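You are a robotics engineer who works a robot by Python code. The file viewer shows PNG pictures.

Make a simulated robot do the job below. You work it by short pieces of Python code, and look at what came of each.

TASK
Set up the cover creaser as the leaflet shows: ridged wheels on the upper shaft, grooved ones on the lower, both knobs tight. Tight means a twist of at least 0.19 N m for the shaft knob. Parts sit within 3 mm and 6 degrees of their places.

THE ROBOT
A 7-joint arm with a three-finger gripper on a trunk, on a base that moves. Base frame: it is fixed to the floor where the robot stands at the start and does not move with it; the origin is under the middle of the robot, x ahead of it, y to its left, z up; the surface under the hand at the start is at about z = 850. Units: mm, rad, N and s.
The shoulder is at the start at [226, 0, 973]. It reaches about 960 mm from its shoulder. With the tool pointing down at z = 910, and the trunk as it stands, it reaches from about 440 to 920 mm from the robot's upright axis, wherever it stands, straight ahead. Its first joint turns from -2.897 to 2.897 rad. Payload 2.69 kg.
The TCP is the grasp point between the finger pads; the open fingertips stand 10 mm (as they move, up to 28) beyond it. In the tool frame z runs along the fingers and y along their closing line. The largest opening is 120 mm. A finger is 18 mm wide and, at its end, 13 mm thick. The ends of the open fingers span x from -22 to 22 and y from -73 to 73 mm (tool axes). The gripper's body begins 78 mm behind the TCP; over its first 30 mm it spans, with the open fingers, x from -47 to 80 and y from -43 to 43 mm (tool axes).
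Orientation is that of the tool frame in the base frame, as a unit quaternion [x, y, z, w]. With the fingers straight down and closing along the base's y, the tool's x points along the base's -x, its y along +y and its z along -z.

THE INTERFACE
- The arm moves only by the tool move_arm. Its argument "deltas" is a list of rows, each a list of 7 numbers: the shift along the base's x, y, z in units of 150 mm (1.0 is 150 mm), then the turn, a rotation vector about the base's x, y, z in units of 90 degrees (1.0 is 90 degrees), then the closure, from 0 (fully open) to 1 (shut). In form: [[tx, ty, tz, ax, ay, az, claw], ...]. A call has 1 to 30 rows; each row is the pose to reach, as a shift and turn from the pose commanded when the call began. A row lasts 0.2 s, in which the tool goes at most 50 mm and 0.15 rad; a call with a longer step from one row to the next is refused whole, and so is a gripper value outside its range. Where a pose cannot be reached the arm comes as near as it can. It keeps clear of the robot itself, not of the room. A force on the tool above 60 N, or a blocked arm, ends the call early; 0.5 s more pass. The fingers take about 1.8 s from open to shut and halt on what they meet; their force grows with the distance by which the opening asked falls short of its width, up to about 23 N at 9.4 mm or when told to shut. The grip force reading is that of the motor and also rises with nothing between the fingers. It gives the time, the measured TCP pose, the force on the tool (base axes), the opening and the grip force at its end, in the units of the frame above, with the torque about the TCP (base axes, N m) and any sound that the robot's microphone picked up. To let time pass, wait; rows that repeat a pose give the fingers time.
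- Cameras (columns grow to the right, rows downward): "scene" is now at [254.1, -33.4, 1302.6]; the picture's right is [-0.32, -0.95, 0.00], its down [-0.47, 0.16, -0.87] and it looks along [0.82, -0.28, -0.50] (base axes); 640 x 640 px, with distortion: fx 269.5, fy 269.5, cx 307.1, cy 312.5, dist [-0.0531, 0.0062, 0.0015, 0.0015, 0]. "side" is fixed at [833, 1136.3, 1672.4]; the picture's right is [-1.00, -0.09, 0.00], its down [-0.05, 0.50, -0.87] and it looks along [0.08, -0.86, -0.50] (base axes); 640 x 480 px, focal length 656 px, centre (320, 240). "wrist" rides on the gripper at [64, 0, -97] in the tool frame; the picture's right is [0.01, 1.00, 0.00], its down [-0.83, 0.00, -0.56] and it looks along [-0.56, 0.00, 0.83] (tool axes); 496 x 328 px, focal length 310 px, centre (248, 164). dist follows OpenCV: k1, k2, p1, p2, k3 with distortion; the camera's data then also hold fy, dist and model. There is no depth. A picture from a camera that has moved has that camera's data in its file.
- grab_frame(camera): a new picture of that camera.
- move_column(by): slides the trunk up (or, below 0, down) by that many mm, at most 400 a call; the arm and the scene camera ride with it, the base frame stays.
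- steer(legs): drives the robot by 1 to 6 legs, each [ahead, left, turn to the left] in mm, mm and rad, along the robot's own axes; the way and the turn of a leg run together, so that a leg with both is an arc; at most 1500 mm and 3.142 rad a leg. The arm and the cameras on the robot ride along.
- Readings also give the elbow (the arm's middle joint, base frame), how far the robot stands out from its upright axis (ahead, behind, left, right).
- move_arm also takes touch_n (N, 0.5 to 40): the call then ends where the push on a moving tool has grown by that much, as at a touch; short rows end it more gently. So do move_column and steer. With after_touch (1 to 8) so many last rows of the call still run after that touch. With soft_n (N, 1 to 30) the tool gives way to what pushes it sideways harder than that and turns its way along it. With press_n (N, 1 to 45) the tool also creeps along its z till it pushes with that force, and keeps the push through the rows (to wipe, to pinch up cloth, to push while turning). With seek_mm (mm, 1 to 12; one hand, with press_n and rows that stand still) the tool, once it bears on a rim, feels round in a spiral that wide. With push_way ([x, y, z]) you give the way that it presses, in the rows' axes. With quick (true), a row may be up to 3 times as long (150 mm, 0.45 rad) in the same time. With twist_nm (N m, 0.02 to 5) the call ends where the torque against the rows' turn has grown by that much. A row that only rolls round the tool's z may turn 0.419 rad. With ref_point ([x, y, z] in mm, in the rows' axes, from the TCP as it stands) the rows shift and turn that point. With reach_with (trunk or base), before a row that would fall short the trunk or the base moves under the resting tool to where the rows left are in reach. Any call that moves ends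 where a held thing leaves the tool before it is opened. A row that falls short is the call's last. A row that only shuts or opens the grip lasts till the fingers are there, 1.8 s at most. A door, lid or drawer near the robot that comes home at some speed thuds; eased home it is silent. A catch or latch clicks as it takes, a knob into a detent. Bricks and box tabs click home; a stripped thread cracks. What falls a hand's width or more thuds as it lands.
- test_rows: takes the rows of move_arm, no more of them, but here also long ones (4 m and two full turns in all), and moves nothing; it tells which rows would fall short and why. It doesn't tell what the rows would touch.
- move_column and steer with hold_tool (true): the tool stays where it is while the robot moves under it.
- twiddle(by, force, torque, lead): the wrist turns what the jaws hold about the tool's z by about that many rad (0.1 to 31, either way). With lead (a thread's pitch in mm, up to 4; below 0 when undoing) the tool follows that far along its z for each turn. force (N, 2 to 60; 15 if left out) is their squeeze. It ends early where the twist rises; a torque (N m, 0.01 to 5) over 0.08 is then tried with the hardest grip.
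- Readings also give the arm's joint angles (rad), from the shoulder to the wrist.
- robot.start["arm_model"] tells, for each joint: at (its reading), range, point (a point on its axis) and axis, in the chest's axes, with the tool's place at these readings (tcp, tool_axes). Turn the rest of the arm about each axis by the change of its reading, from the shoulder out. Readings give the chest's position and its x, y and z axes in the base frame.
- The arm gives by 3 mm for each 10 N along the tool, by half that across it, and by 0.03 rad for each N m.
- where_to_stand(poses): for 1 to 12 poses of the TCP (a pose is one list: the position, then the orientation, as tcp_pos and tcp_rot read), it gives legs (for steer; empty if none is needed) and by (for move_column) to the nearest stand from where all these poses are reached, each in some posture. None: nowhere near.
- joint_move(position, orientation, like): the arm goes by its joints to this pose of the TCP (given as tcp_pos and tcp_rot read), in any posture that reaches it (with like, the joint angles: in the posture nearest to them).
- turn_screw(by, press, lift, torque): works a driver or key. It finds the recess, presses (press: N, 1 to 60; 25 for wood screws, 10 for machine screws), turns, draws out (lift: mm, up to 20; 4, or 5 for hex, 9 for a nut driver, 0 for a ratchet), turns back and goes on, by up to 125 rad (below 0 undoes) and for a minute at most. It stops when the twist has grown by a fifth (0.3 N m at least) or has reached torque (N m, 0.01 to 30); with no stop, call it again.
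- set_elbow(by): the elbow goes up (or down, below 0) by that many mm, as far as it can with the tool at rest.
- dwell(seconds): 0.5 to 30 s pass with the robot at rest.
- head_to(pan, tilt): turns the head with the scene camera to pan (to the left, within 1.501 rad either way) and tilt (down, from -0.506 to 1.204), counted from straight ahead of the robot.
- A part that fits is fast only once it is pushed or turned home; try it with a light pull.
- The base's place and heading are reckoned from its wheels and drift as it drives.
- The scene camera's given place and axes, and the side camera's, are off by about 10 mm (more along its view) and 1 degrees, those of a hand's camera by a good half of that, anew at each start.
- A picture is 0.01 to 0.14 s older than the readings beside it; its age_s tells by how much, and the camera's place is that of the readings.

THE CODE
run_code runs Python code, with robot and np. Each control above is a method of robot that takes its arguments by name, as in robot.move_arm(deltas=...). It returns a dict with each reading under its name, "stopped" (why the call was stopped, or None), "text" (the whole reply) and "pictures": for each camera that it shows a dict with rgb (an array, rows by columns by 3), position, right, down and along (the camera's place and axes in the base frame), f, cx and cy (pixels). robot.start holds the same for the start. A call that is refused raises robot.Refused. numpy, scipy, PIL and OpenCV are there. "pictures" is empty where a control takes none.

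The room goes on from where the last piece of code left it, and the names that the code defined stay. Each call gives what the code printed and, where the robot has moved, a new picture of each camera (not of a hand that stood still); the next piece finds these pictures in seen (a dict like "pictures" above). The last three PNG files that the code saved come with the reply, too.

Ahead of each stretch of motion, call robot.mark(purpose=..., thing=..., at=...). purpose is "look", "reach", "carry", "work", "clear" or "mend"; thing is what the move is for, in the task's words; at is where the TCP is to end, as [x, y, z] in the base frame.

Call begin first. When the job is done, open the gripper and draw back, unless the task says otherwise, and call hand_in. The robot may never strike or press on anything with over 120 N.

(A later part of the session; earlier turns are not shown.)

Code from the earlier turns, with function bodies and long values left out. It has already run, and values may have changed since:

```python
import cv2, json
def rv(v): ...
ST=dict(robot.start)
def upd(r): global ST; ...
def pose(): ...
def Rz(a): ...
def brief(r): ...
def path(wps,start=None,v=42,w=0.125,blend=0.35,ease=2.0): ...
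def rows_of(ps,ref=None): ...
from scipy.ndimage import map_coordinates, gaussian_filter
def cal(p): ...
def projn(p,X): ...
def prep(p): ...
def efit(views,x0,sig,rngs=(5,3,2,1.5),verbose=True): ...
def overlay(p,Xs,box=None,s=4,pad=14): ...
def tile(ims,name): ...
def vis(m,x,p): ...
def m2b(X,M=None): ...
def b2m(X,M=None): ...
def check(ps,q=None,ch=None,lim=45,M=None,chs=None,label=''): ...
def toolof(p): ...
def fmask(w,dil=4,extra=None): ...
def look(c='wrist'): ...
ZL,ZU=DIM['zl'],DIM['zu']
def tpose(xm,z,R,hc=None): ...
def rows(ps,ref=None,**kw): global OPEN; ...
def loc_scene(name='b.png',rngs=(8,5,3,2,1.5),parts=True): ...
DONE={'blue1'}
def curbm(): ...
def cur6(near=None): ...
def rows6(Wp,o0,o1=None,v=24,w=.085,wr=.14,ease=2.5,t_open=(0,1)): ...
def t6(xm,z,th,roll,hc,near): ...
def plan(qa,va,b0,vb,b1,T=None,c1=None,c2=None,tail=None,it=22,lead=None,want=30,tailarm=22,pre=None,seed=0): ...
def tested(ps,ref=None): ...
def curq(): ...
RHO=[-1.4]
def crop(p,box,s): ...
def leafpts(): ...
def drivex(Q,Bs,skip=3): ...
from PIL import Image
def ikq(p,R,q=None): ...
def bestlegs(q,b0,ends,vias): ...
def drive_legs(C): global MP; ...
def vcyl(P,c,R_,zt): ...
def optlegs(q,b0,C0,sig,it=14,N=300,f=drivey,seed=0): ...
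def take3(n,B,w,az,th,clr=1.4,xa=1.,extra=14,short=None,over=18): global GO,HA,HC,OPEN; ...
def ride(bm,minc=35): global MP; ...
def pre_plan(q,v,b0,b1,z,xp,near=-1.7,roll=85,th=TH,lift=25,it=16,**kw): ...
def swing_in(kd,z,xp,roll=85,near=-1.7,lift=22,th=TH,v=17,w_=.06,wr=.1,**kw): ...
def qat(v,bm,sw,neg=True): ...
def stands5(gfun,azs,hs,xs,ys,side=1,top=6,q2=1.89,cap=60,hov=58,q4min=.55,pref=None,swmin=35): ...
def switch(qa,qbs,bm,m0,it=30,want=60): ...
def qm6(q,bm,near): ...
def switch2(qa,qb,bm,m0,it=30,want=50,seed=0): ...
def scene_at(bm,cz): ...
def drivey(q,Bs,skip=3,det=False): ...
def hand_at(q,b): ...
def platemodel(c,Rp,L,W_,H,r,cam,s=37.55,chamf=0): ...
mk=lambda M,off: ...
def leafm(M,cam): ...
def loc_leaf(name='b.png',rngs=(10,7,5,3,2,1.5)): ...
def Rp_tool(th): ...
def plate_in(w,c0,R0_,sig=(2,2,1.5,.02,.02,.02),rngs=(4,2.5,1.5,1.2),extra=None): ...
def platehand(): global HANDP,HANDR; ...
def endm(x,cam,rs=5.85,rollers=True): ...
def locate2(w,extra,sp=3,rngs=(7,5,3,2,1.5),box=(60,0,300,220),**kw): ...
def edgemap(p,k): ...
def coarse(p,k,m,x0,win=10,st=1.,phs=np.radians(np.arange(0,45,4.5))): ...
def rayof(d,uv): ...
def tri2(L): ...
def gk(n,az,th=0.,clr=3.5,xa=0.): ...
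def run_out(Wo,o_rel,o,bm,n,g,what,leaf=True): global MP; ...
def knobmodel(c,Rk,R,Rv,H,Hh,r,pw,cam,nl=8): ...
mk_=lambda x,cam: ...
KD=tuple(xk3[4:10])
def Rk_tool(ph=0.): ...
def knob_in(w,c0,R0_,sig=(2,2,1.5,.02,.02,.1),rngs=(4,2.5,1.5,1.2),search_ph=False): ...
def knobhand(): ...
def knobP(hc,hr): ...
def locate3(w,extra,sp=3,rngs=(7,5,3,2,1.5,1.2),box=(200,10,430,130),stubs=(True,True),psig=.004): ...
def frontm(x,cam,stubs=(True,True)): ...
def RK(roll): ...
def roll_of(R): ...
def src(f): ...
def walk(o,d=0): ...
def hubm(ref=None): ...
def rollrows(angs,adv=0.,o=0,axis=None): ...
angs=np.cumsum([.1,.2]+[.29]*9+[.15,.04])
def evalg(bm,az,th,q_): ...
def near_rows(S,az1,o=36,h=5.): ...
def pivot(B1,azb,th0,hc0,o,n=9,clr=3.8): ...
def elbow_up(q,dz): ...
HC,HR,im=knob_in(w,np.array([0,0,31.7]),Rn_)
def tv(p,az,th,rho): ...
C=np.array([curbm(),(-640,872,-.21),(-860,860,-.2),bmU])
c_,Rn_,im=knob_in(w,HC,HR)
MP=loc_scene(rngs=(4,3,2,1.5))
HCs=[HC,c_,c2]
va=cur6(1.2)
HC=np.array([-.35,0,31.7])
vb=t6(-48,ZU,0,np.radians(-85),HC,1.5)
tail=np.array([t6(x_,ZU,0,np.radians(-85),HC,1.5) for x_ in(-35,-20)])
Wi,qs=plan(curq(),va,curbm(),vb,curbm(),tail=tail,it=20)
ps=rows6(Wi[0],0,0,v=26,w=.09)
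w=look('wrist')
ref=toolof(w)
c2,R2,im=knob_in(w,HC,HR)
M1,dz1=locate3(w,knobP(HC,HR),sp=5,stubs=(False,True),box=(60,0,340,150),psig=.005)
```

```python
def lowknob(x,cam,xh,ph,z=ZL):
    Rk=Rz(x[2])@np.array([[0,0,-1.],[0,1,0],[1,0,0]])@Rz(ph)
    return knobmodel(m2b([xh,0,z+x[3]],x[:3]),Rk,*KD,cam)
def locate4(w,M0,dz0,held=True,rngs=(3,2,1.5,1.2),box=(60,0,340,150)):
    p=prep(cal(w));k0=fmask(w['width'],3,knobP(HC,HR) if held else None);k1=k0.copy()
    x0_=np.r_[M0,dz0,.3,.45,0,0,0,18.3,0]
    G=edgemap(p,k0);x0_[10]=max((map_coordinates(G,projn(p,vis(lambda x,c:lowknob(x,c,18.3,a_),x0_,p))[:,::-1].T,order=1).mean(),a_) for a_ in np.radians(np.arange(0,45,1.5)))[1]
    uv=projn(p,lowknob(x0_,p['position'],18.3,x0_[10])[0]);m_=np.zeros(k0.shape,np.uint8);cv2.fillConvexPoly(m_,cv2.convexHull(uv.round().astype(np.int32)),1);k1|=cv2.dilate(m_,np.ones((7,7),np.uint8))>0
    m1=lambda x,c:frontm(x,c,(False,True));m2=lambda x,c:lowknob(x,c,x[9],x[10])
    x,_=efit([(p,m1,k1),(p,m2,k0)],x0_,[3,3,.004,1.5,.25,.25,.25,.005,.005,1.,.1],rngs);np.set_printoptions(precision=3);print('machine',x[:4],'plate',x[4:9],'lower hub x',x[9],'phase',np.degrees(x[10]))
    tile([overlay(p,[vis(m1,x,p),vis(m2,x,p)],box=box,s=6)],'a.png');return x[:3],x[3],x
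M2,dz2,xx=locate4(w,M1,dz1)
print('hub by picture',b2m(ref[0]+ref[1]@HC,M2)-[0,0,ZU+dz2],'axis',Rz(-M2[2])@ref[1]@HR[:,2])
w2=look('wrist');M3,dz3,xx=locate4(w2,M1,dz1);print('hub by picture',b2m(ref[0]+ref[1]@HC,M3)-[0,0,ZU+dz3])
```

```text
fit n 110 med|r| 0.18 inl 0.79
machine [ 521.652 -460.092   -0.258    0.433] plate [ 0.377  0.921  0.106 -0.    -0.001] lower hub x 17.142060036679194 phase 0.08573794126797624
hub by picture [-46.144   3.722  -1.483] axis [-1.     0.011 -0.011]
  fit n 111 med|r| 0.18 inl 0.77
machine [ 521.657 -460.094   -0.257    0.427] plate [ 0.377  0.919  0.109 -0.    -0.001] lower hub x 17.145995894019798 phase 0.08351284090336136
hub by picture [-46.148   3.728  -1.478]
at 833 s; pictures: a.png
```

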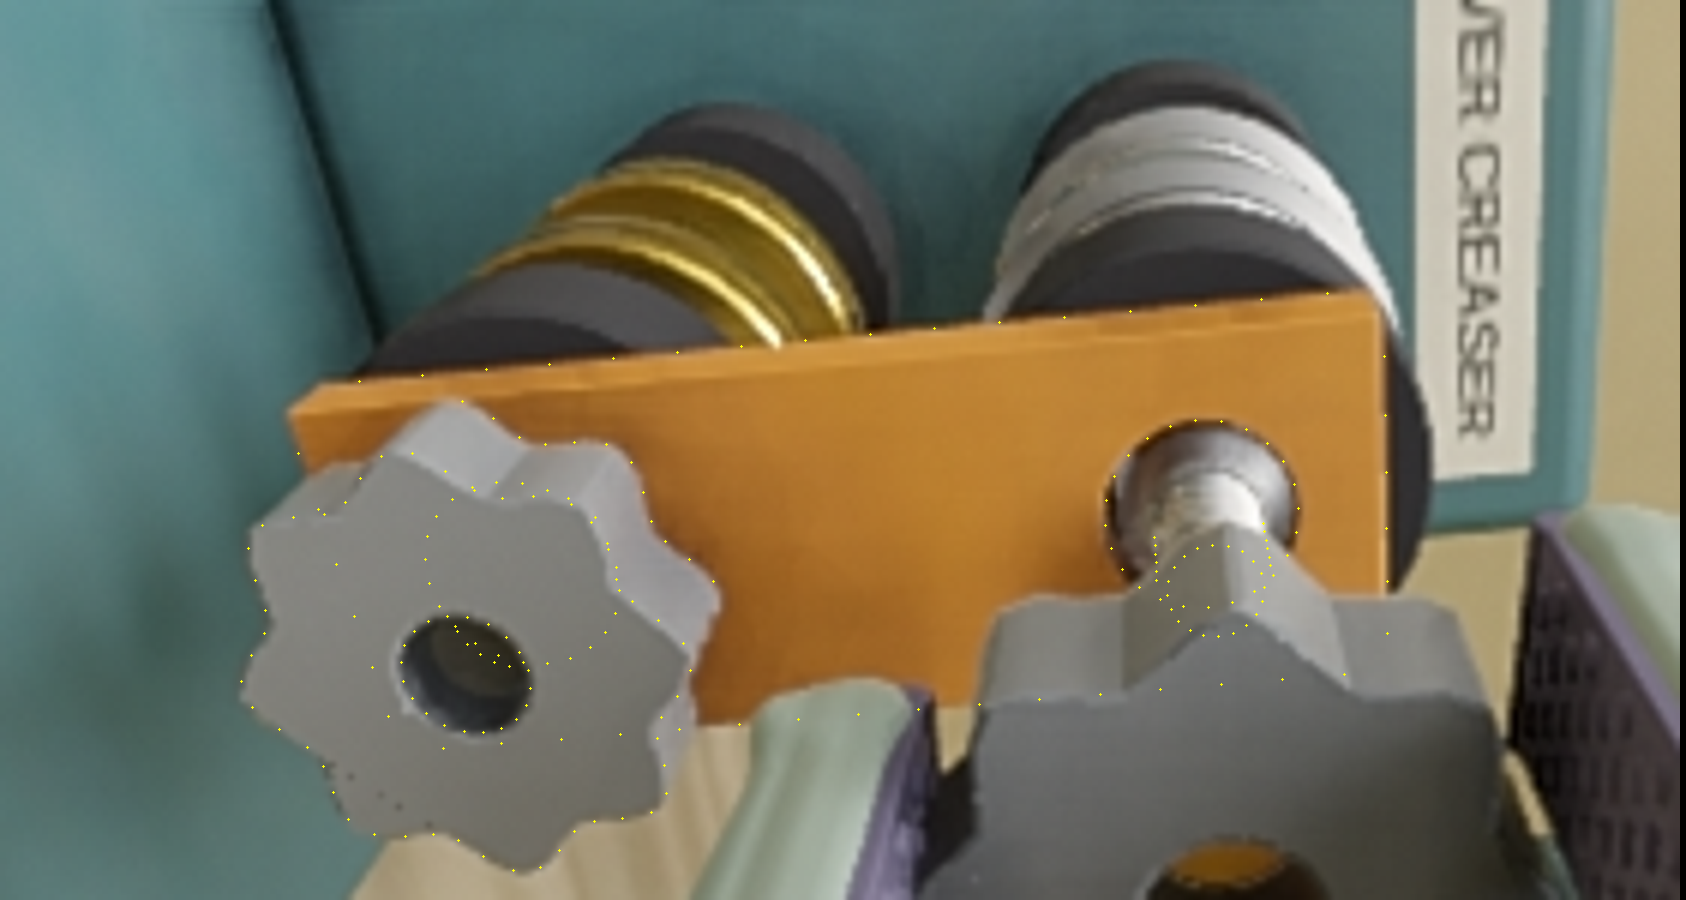

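```python
MP=(M1+M3)/2;DZ=(dz1+dz3)/2;print(hubm(ref)-[0,0,ZU+DZ])
a=Rz(MP[2])@[1,0,0];ax=ref[1]@np.array([0,0.003,1.]);Rt=rv(np.cross(ax,a))@ref[1]
ps=path([(tpose(-26,ZU,Rt),Rt,0),(tpose(-12,ZU,Rt),Rt,0)],start=(*ref,0),v=12)
tested(ps,ref);r=rows(ps,ref)
w=look('wrist');ref=toolof(w)
M1,dz1=locate3(w,knobP(HC,HR),sp=2,stubs=(False,False),rngs=(4,3,2,1.5,1.2),box=(60,0,340,150))
print('hub by plate',b2m(ref[0]+ref[1]@HC,M1)-[0,0,ZU+dz1],'axis',Rz(-M1[2])@ref[1]@HR[:,2])
M3,dz3,xx=locate4(w,M1,dz1,box=(20,20,340,190));print('hub by plate+knob',b2m(ref[0]+ref[1]@HC,M3)-[0,0,ZU+dz3])
```

```text
[-45.796   2.937  -1.513]
stop: None | t 834.0 tcp [479.5, -448.1, 1021.1] F [-0.2, -0.8, 0.5] T [-0.03, 0.0, 0.0] w 43.0 ff 22.3
   q [-0.73, 1.751, 1.653, 2.126, -0.105, -1.491, -0.08] elbow [279.7, -29.1, 1075.6] base [-273.8, -40.4, -0.371] chest z 1014.9
    ["joints allow a turn about the tool's z of: [3.491, -6.283]", 'stops so far: 1']
  fit n 30 med|r| 0.09 inl 0.83
machine [ 523.039 -459.109   -0.26     0.029] change [ 1.558  0.241 -0.   ] plate [ 0.058  0.025 -0.027 -0.001 -0.   ]
hub by plate [-12.358  -0.641   0.214] axis [-1.     0.002 -0.002]
  fit n 97 med|r| 0.14 inl 0.80
machine [ 522.565 -459.933   -0.256   -0.138] plate [ 0.393  0.824  0.083 -0.001  0.   ] lower hub x 16.782516023264115 phase 0.49320905223992134
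hub by plate+knob [-12.111   0.328   0.381]
at 834 s; pictures: scene, wrist, side, a.png
```

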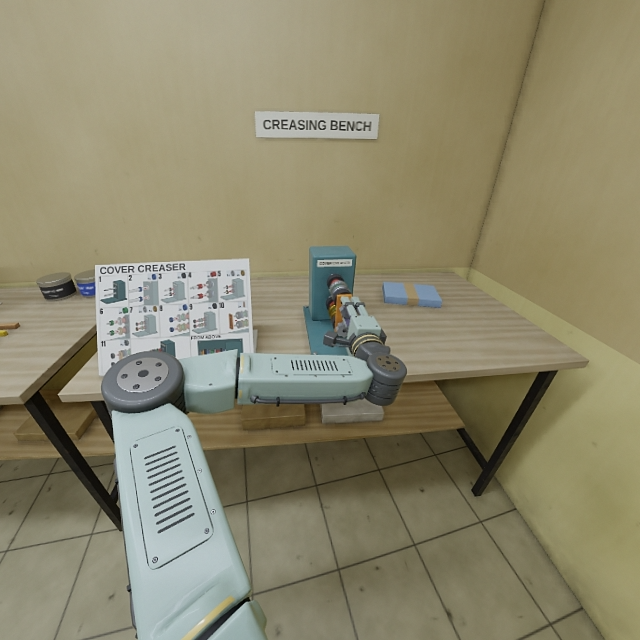

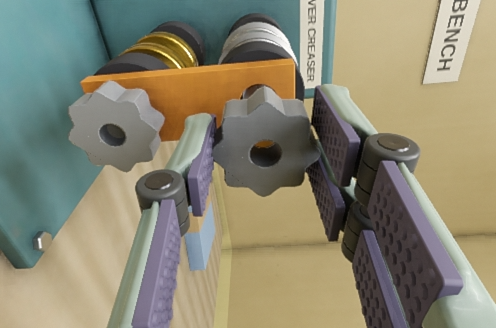

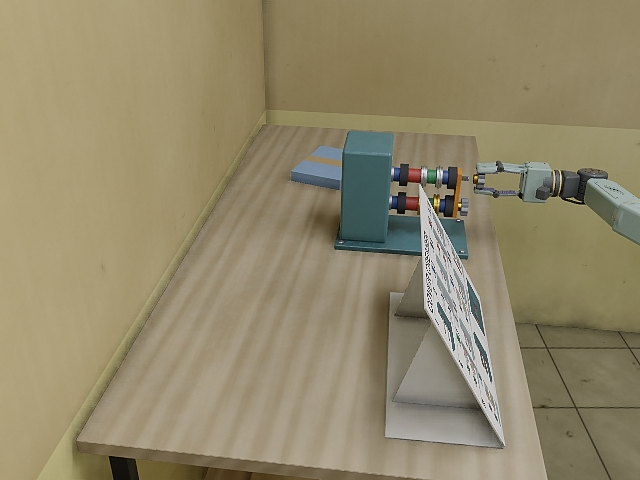

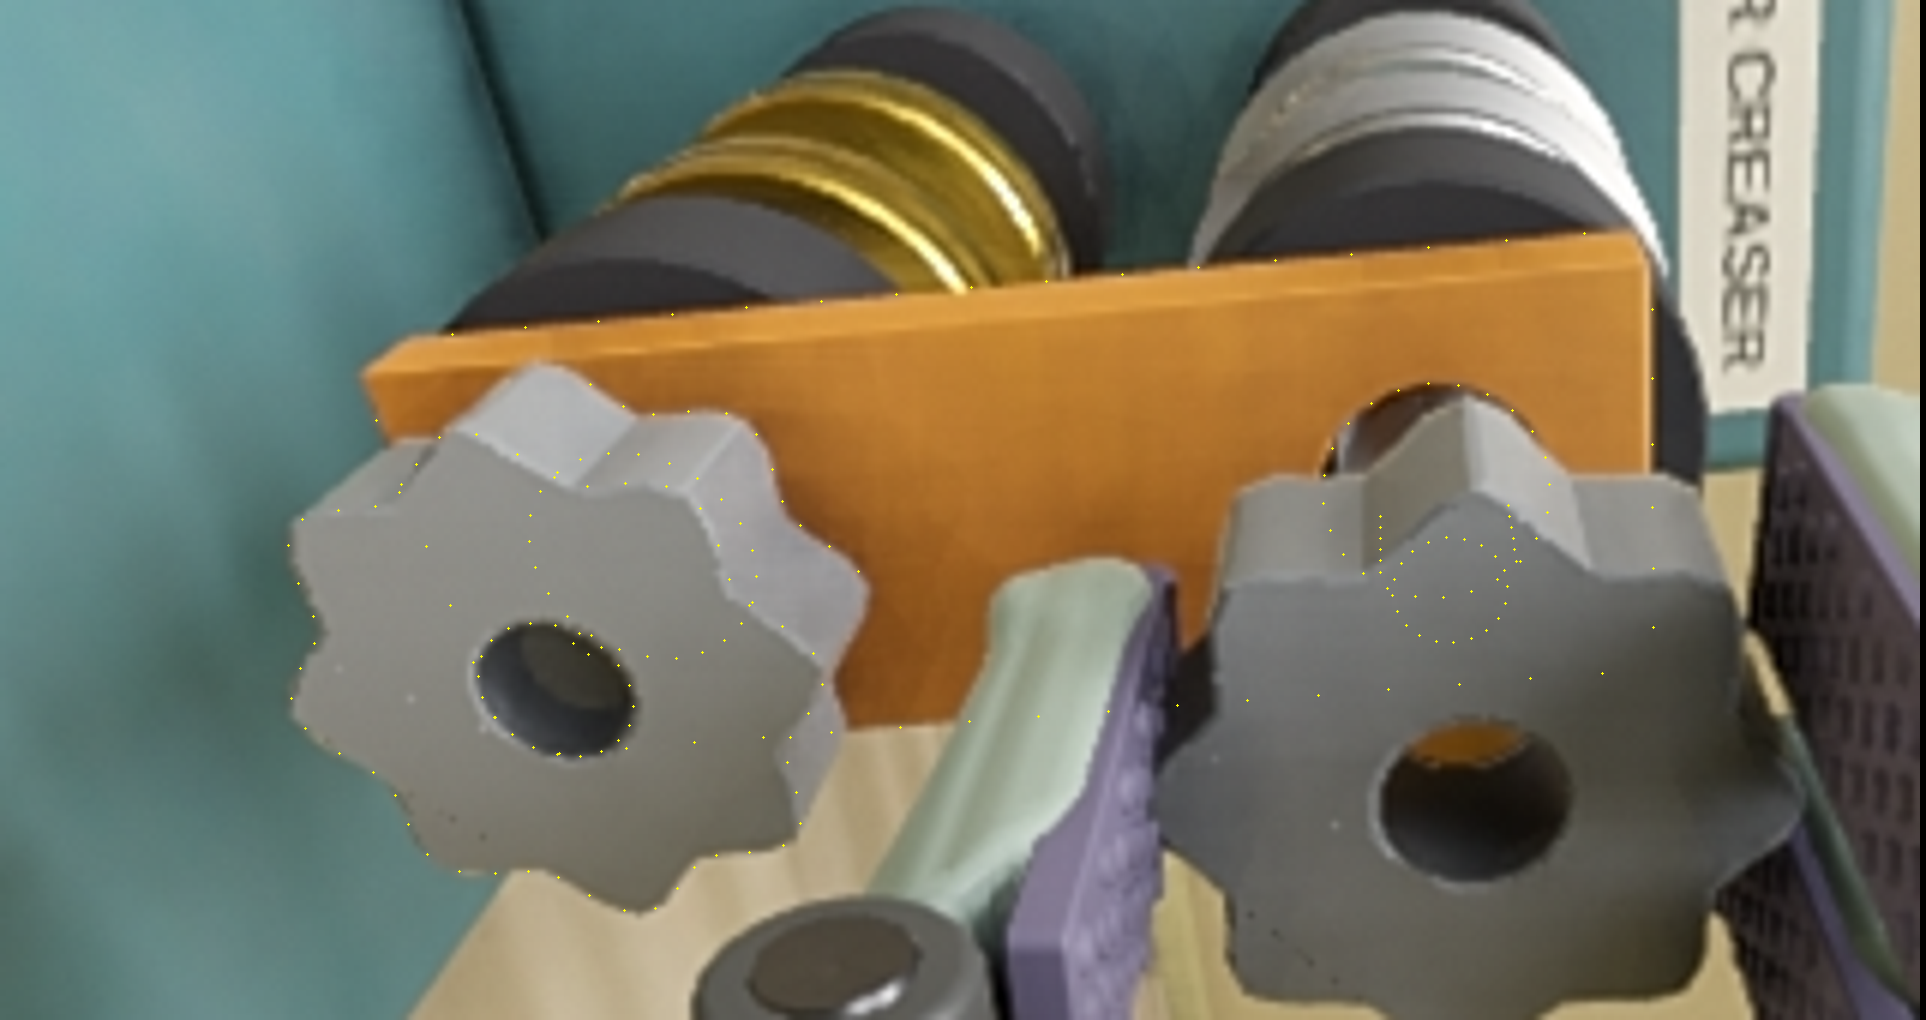

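```python
MP=(M1+M3)/2;DZ=(dz1+dz3)/2;print(hubm(ref)-[0,0,ZU+DZ])
Rt=ref[1];xs=np.r_[-8,-4,-1,2,5,7.5,9.5,11,12.5,14]
ps=[(tpose(x,ZU,Rt),Rt,0) for x in xs];tested(ps,ref)
robot.mark(purpose='carry',thing='second shaft knob onto the upper shaft',at=[float(v) for v in tpose(10,ZU,Rt)])
r=rows(ps,ref,touch_n=4)
w=look('wrist');ref=toolof(w);print('hub',hubm(ref)-[0,0,ZU+DZ],hubm()-[0,0,ZU+DZ])
M3,dz3,xx=locate4(w,MP,DZ,rngs=(5,3,2,1.5,1.2),box=(20,20,340,210));print('hub by plate+knob',b2m(ref[0]+ref[1]@HC,M3)-[0,0,ZU+dz3])
Image.fromarray(crop(look('side'),(430,150,510,225),12)).save('c.png')
```

```text
[-12.236  -0.156   0.298]
stop: stopped in row 9: the force on the tool changed by as much as was asked; the commanded pose now lies on the row's line, as far along as the tool got | t 836.3 tcp [500.3, -454.8, 1019.4] F [-0.2, -0.2, 0.0] T [-0.01, -0.02, 0.03] w 43.0 ff 22.8
   q [-0.717, 1.74, 1.656, 2.058, -0.094, -1.438, -0.072] elbow [281.0, -37.1, 1072.2] base [-273.7, -40.4, -0.371] chest z 1014.9
    ["joints allow a turn about the tool's z of: [3.491, -6.283]", 'stops so far: 1', "stopped in row 9: the force on the tool changed by as much as was asked; the commanded pose now lies on the row's line, as far along as the tool got"]
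hub [ 9.02 -2.05  0.32] [ 8.74 -1.58 -0.11]
  fit n 89 med|r| 0.15 inl 0.83
machine [ 521.919 -461.567   -0.253    0.283] plate [ 0.408  0.79   0.006 -0.001  0.   ] lower hub x 16.539358533253527 phase 0.1051517910021684
hub by plate+knob [ 9.353  0.11  -0.015]
at 836 s; pictures: scene, wrist, side, a.png, c.png
```

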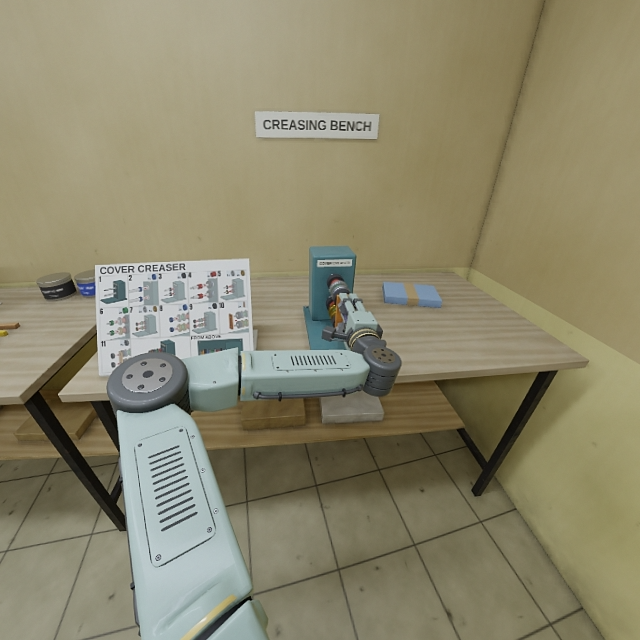

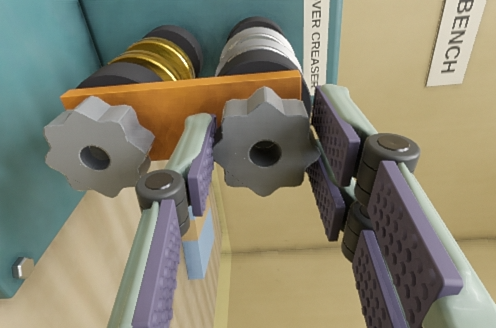

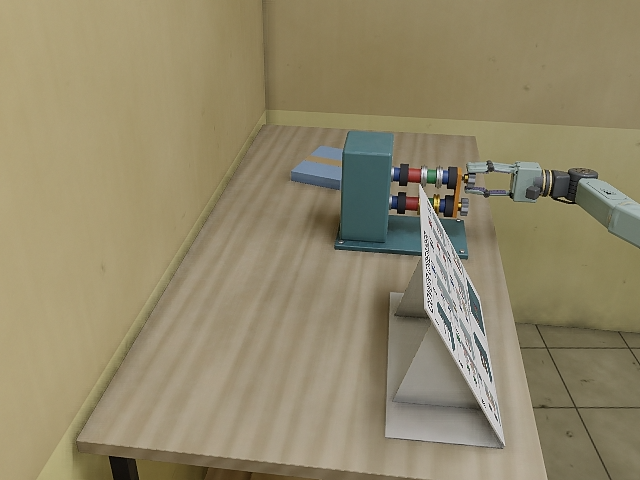

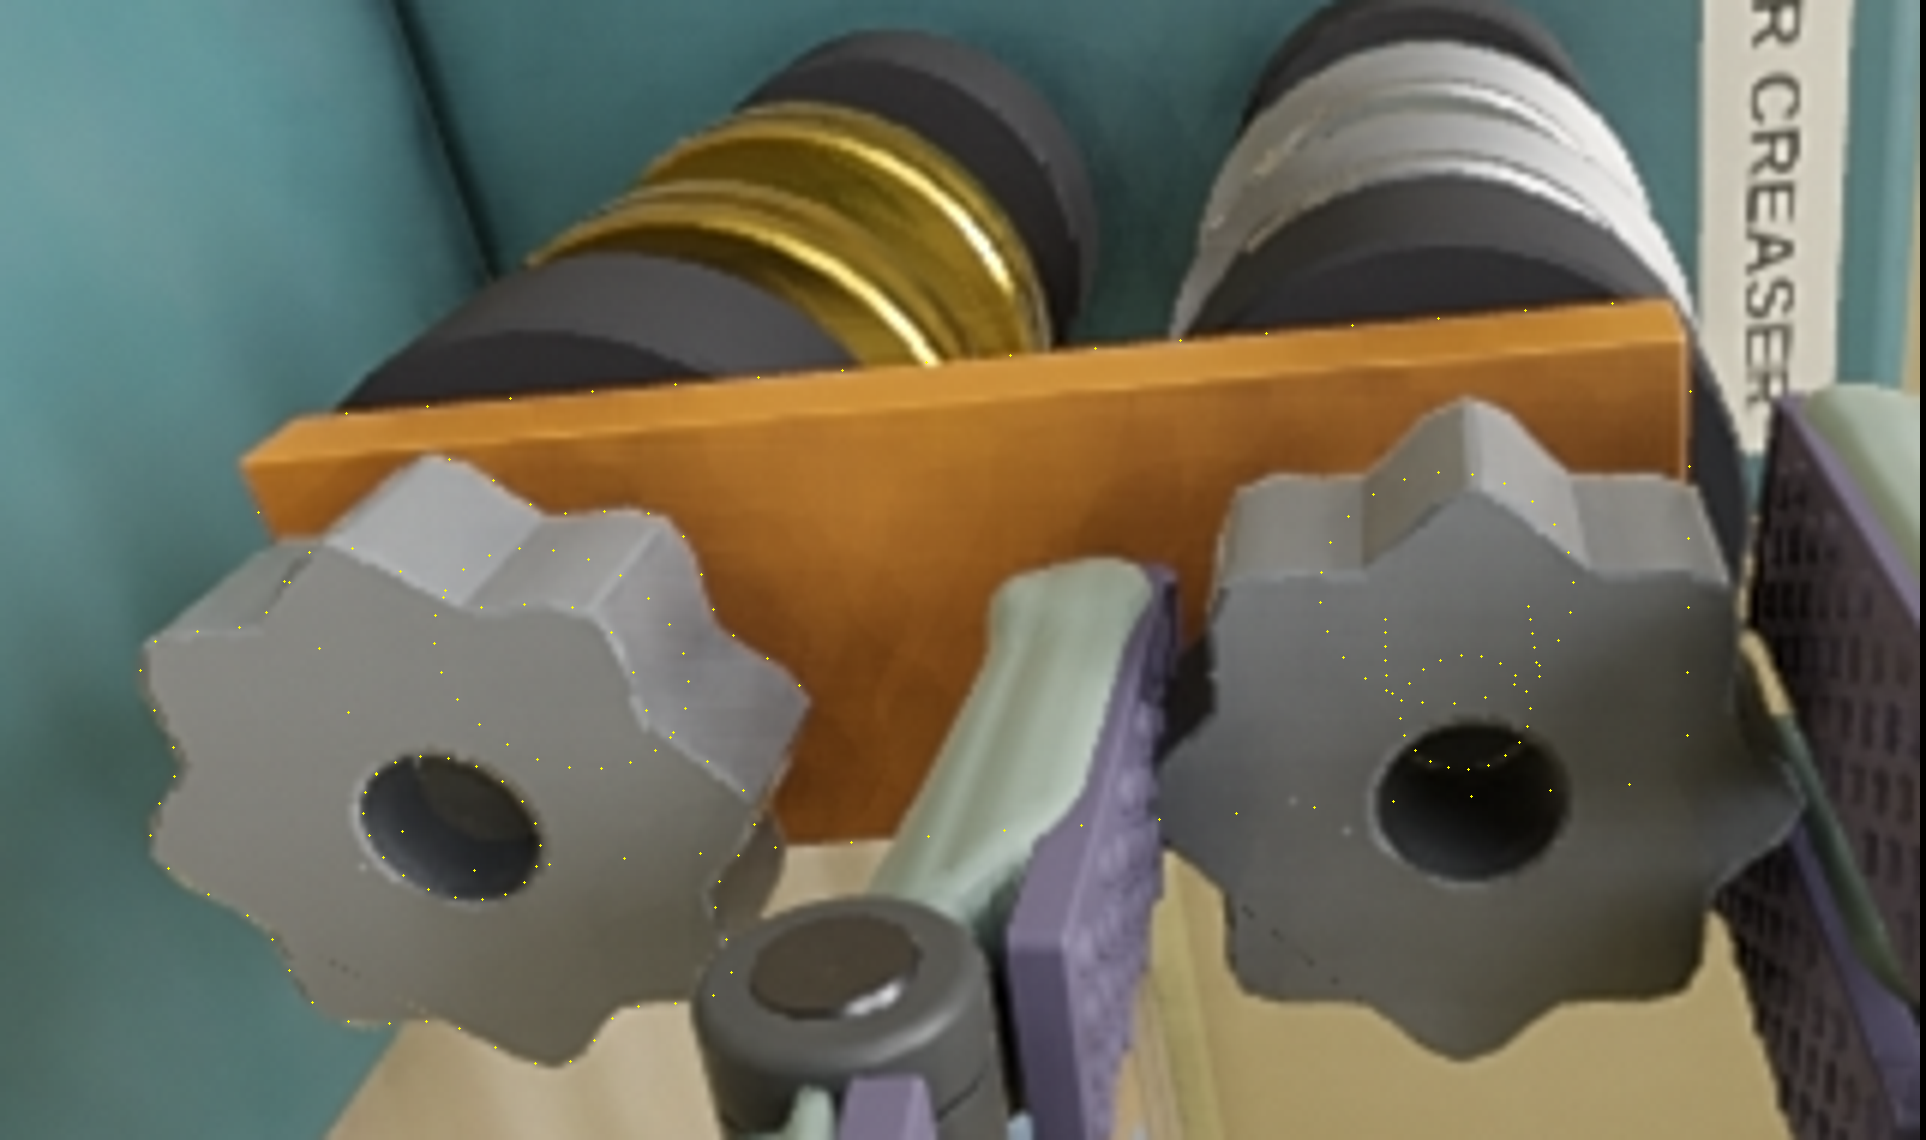

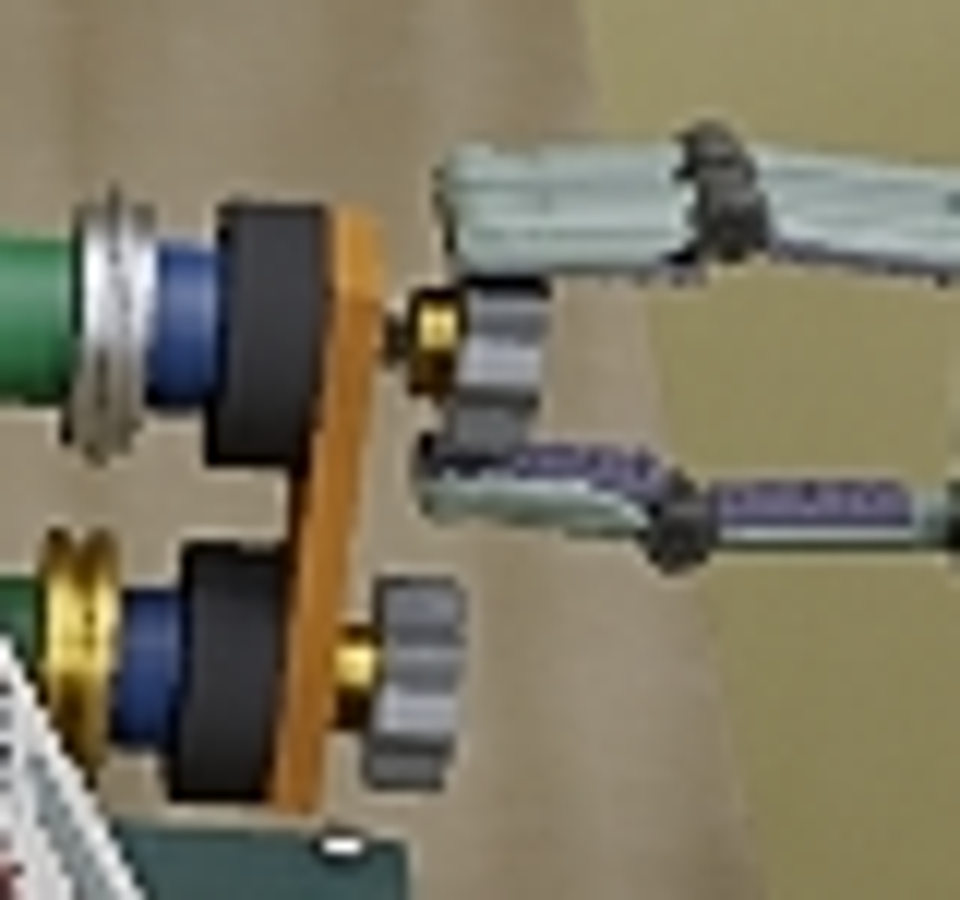

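```python
MP=M3;DZ=dz3;a=Rz(MP[2])@[1,0,0]
dl=rollrows(angs);t=robot.test_rows(deltas=dl)['text'];print(t);assert t.startswith('every')
robot.mark(purpose='work',thing='upper shaft knob',at=[float(v) for v in pose()[0]])
h0=hubm()
r=upd(robot.move_arm(deltas=dl,press_n=4,twist_nm=.2));brief(r)
print('advance',hubm()-h0,'roll',np.degrees(roll_of(pose()[1])))
if not r['stopped']:
    h0=hubm();F=np.array(r['ft_force']);Fl=F-a*(F@a);cor=np.clip(Fl*.1,-.4,.4)
    r=upd(robot.move_arm(deltas=[[*map(float,(-a*d+cor)/150),0,0,0,1.] for d in (1.2,2.4,2.9,2.9)]));brief(r);print('moved',hubm()-h0,'pull',np.array(r['ft_force'])@a)
Image.fromarray(crop(look('side'),(430,150,510,225),12)).save('c.png')
```

```text
every row is in reach
stop: None | t 839.2 tcp [500.8, -453.8, 1019.8] F [-2.6, -1.1, -1.1] T [-0.05, -0.05, -0.01] w 43.0 ff 23.2
   q [-0.595, 2.178, 1.986, 2.056, -0.283, -1.349, 2.576] elbow [238.3, -85.3, 1208.8] base [-273.7, -40.4, -0.371] chest z 1014.9
    ["joints allow a turn about the tool's z of: [0.349, -6.283]", 'stops so far: 1']
advance [0.24 1.82 0.57] roll 92.6591963399654
stop: None | t 840.1 tcp [500.8, -453.7, 1019.8] F [0.5, -4.4, -1.3] T [-0.04, -0.08, -0.02] w 43.0 ff 22.5
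   q [-0.642, 2.084, 1.897, 2.058, -0.243, -1.374, 2.683] elbow [251.7, -69.9, 1182.6] base [-273.7, -40.4, -0.371] chest z 1014.2
    ["joints allow a turn about the tool's z of: [0.349, -6.283]", 'stops so far: 1']
moved [-0.02  0.03 -0.01] pull 1.5864181204213108
at 840 s; pictures: scene, wrist, side, c.png
```

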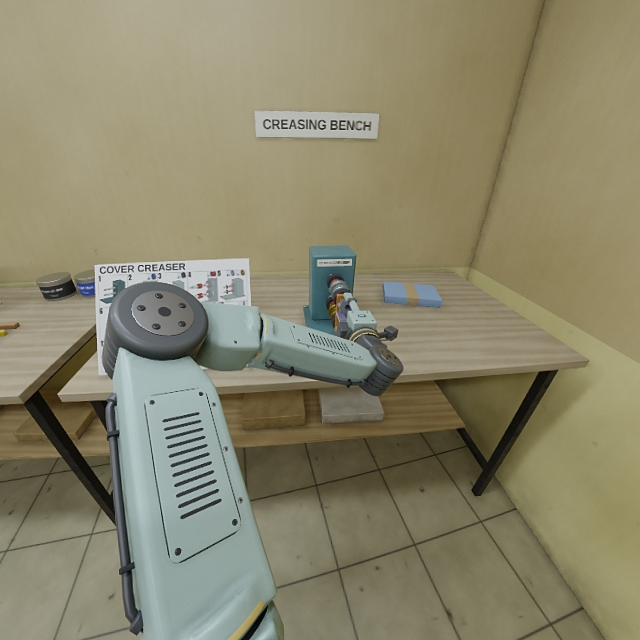

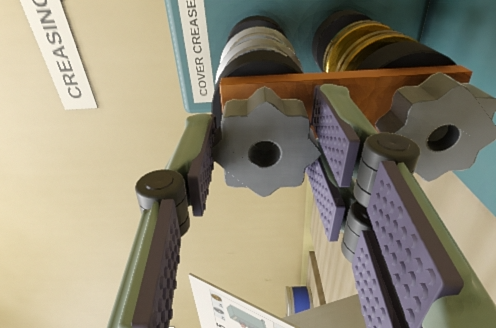

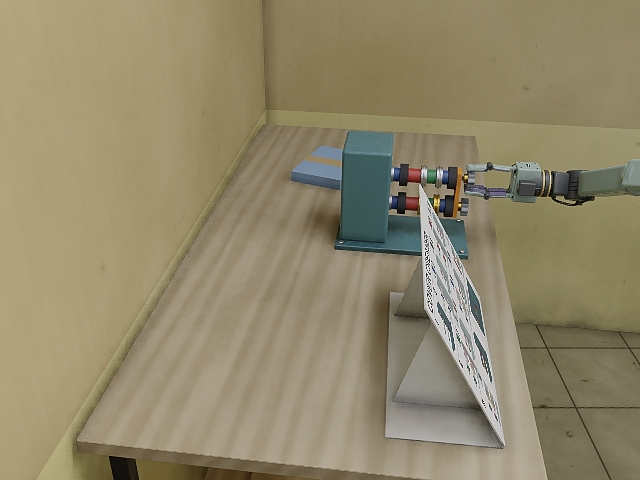

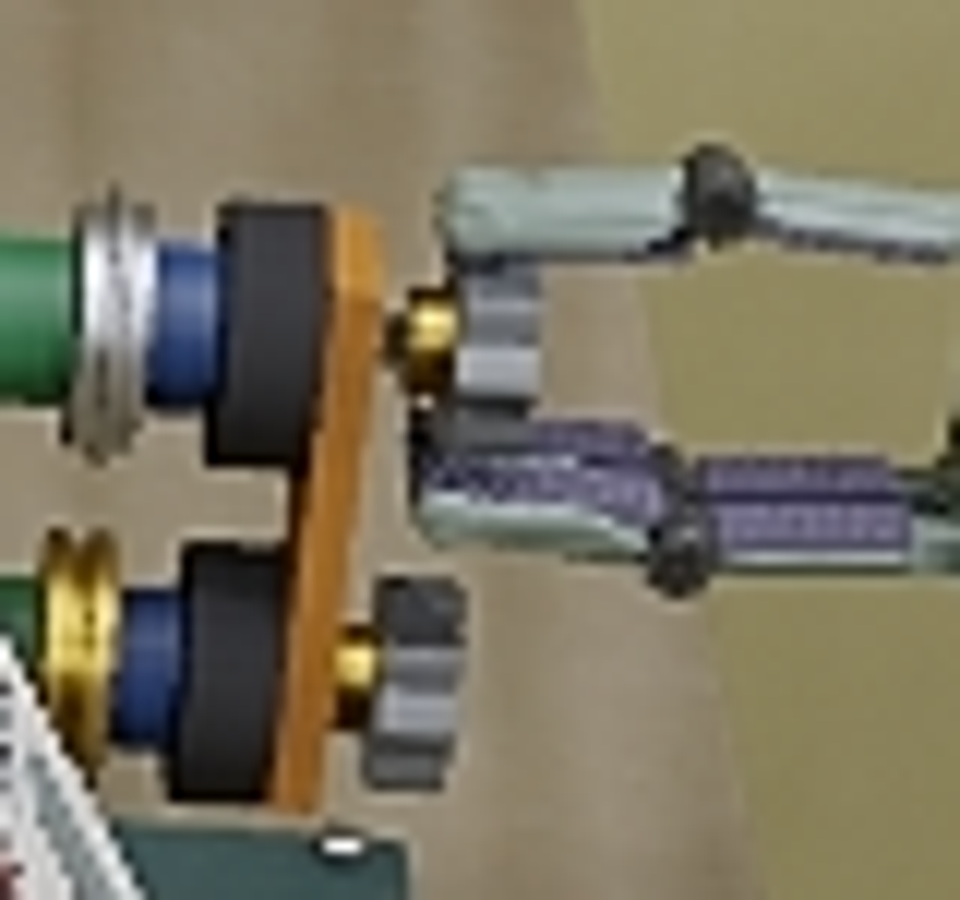

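```python
h0=hubm()
robot.mark(purpose='work',thing='upper shaft knob',at=[float(v) for v in pose()[0]+a*6])
r=upd(robot.twiddle(by=27,force=15,torque=.27,lead=1.75));brief(r);OPEN=r['width']
print('advance',hubm()-h0,'roll',np.degrees(roll_of(pose()[1])))
Image.fromarray(crop(look('side'),(430,150,510,225),12)).save('c.png')
```

```text
stop: None | t 898.8 tcp [506.6, -455.7, 1017.7] F [-0.1, -0.4, -0.2] T [0.03, -0.01, 0.01] w 63.9 ff 0.0
   q [-0.695, 1.878, 1.756, 2.042, -0.143, -1.405, 2.896] elbow [275.9, -47.2, 1118.0] base [-273.8, -40.4, -0.371] chest z 1014.4
    ['mean force: [0.03, -0.16, 0.18]', 'stops so far: 1', 'fingers rolled: 15.708', 'strokes: 6']
advance [ 6.12 -0.55 -1.87] roll 93.17290546330385
at 899 s; pictures: scene, wrist, side, c.png
```

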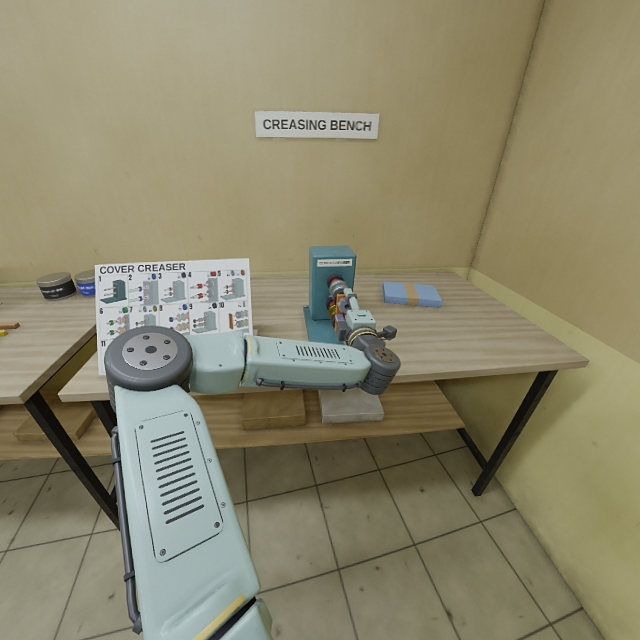

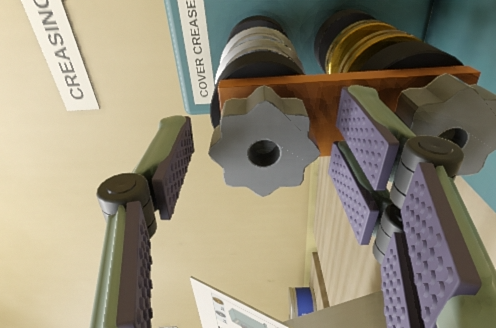

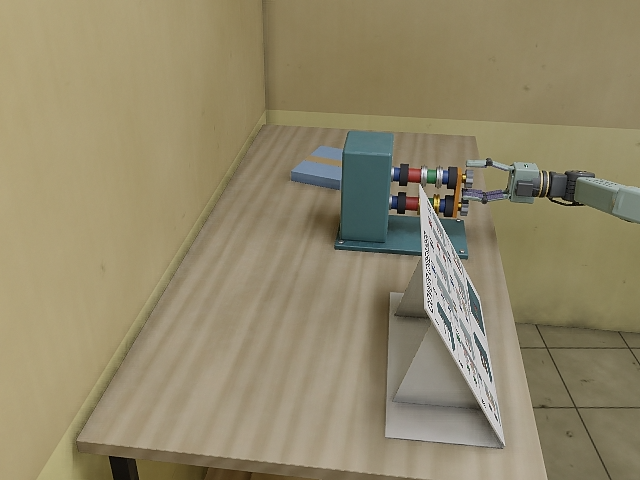

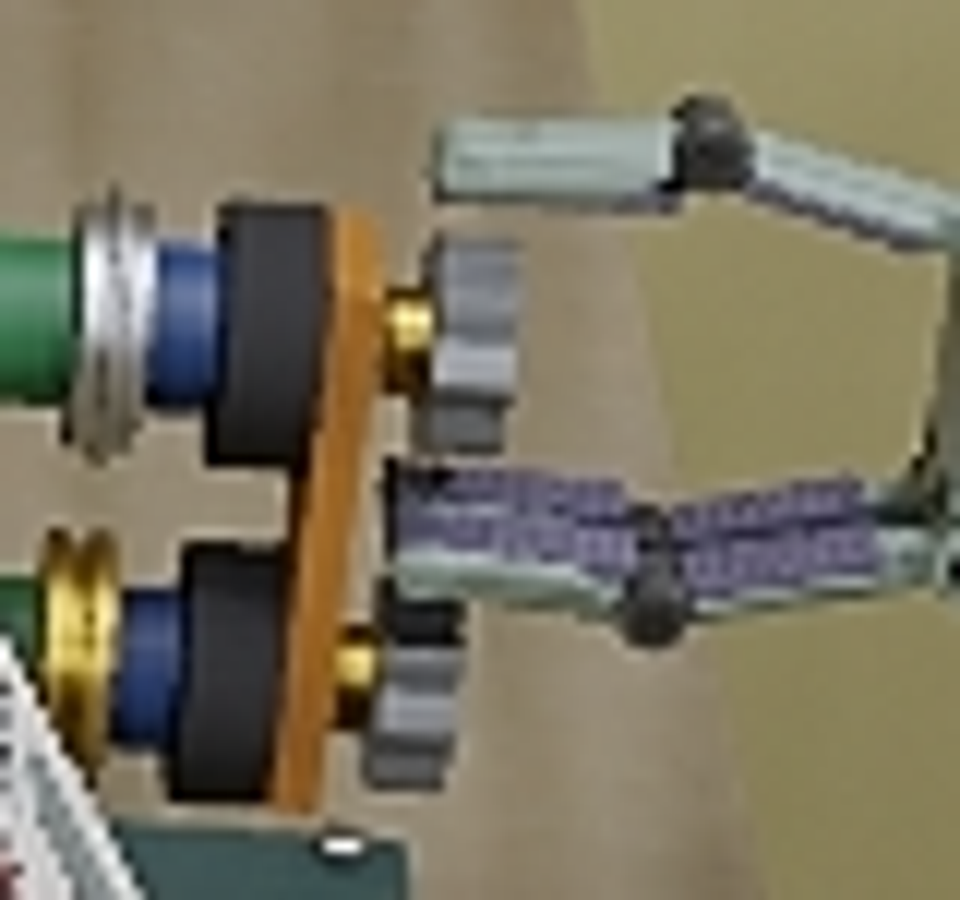

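```python
h0=hubm()
r=upd(robot.twiddle(by=12,force=15,torque=.27,lead=1.75));brief(r);OPEN=r['width']
print('advance',hubm()-h0,'roll',np.degrees(roll_of(pose()[1])))
Image.fromarray(crop(look('side'),(430,150,510,225),12)).save('c.png')
w=look('wrist');ref=toolof(w);c2,R2,im=knob_in(w,HC,HR,search_ph=True);tile([im],'b.png')
```

```text
stop: the twist at the wrist rose to the torque asked for | t 932.3 tcp [506.9, -457.1, 1021.4] F [-0.4, -0.1, -0.8] T [-0.01, 0.02, 0.0] w 63.9 ff 0.0
   q [-0.707, 1.417, 1.461, 2.033, 0.073, -1.421, 2.265] elbow [282.8, -39.6, 963.4] base [-273.8, -40.4, -0.371] chest z 1014.4
    ['mean force: [0.08, -0.06, -0.04]', 'stops so far: 1', 'fingers rolled: 5.48', 'strokes: 4', 'stopped: the twist at the wrist rose to the torque asked for']
advance [ 0.64 -1.23  3.39] roll 30.226657844336327
  fit n 80 med|r| 0.22 inl 0.82
knob in tool [-0.91 -0.1  30.72] d [-0.56 -0.1  -0.98] turn [-0.27  0.62 16.09] axis [-0.01 -0.01 -1.  ] w 63.9
at 932 s; pictures: scene, wrist, side, c.png, b.png
```

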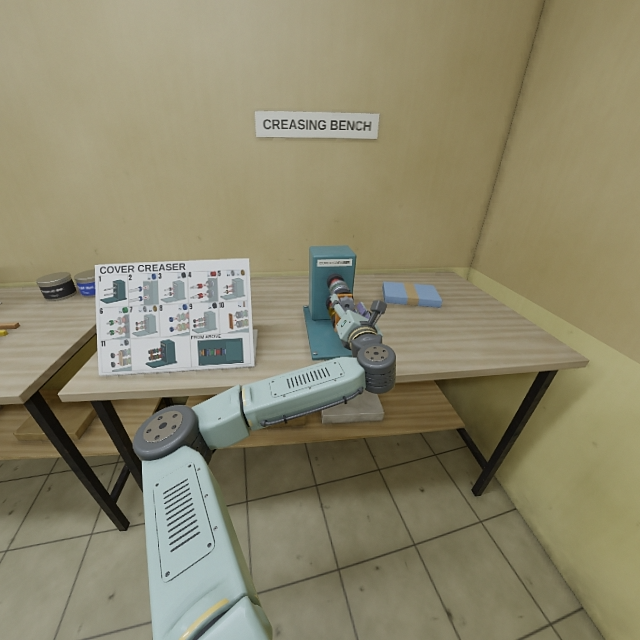

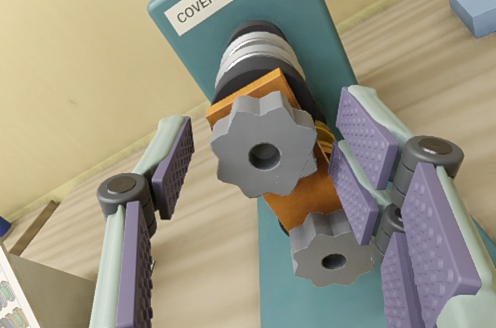

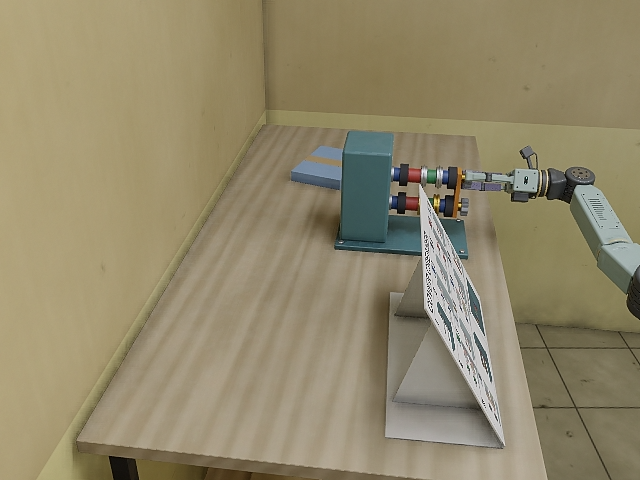

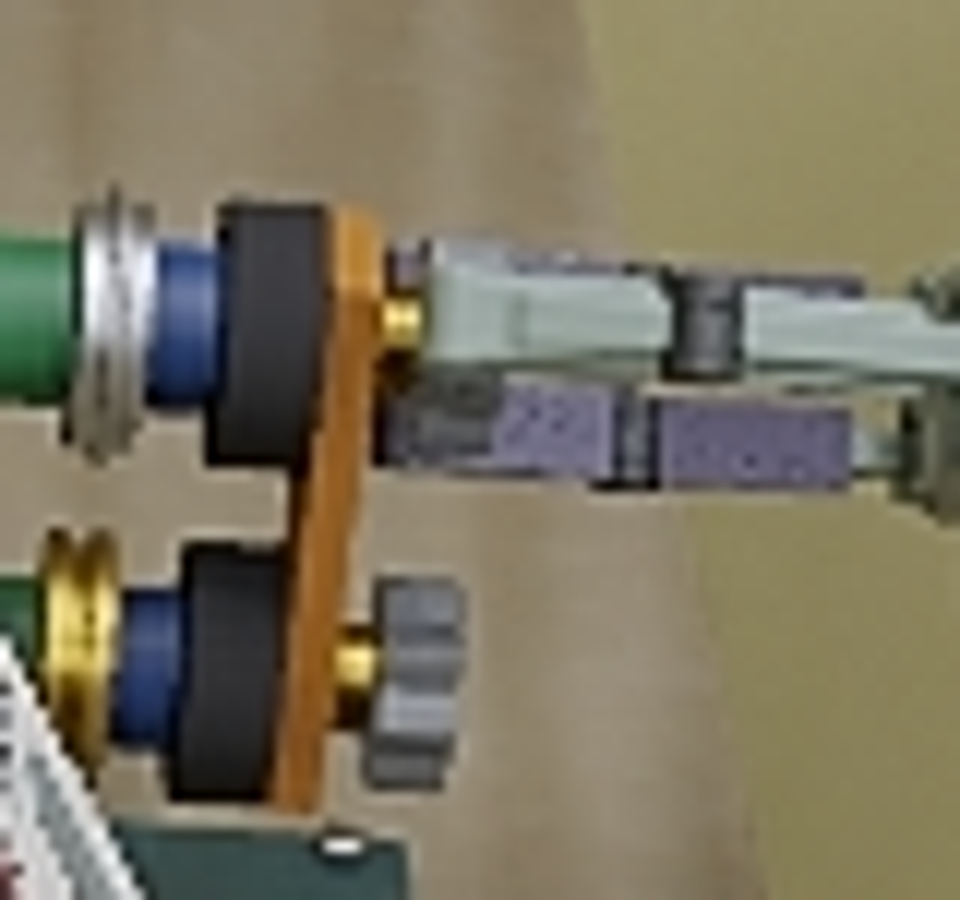

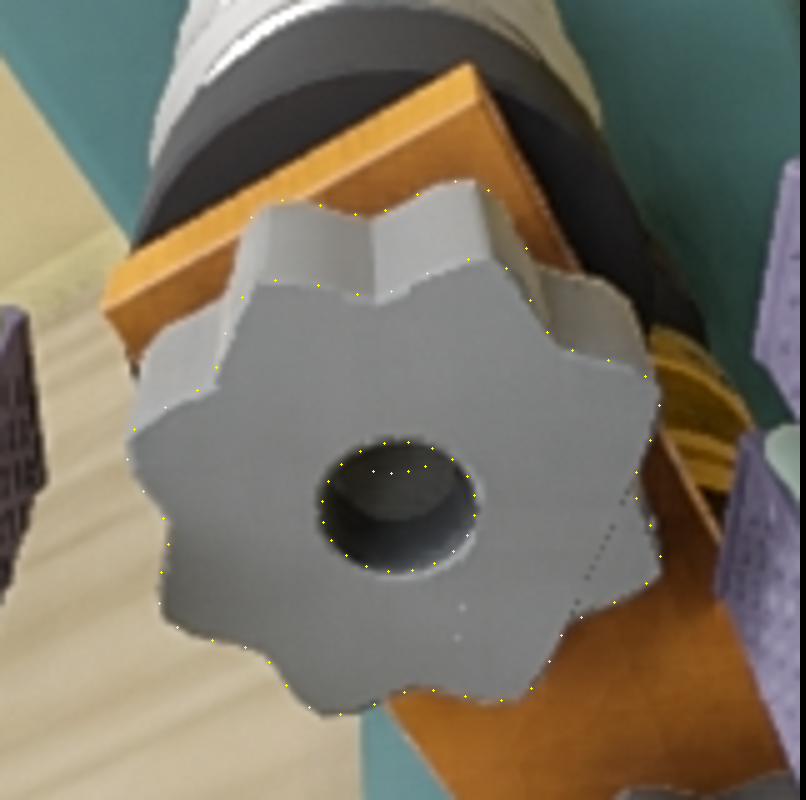

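```python
p0,R0_=pose();z=R0_[:,2]
ps=path([(p0-z*40,R0_,64),(p0-z*125+[0,0,25],R0_,120)],start=(p0,R0_,64),v=24)
check(ps,lim=70);tested(ps)
robot.mark(purpose='clear',thing='upper shaft knob',at=[float(v) for v in ps[-1][0]])
r=rows(ps)
Image.fromarray(crop(look('side'),(380,145,500,235),10)).save('c.png')
w=look('wrist');Image.fromarray(w['rgb']).resize((1488,984),Image.BICUBIC).save('b.png')
```

```text
n 8 err 0.1 q [-0.72  1.43  1.42  2.39  0.03 -1.77  2.31] margin [2.13 0.73 1.1  0.18 2.79 0.24 0.69] maxstep 0.07 elbow [282. -34. 971.] {('shaftU', 'knuckle'): (42, 0), ('shaftL', 'knuckle'): (50, 0)}
stop: None | t 934.3 tcp [386.8, -425.2, 1046.4] F [0.2, 0.4, 0.3] T [-0.01, -0.01, 0.0] w 120.0 ff 0.1
   q [-0.73, 1.438, 1.421, 2.393, 0.026, -1.754, 2.302] elbow [281.1, -28.6, 970.9] base [-273.7, -40.4, -0.371] chest z 1014.4
    ["joints allow a turn about the tool's z of: [1.396, -6.283]", 'stops so far: 1']
at 934 s; pictures: scene, wrist, side, c.png, b.png
```

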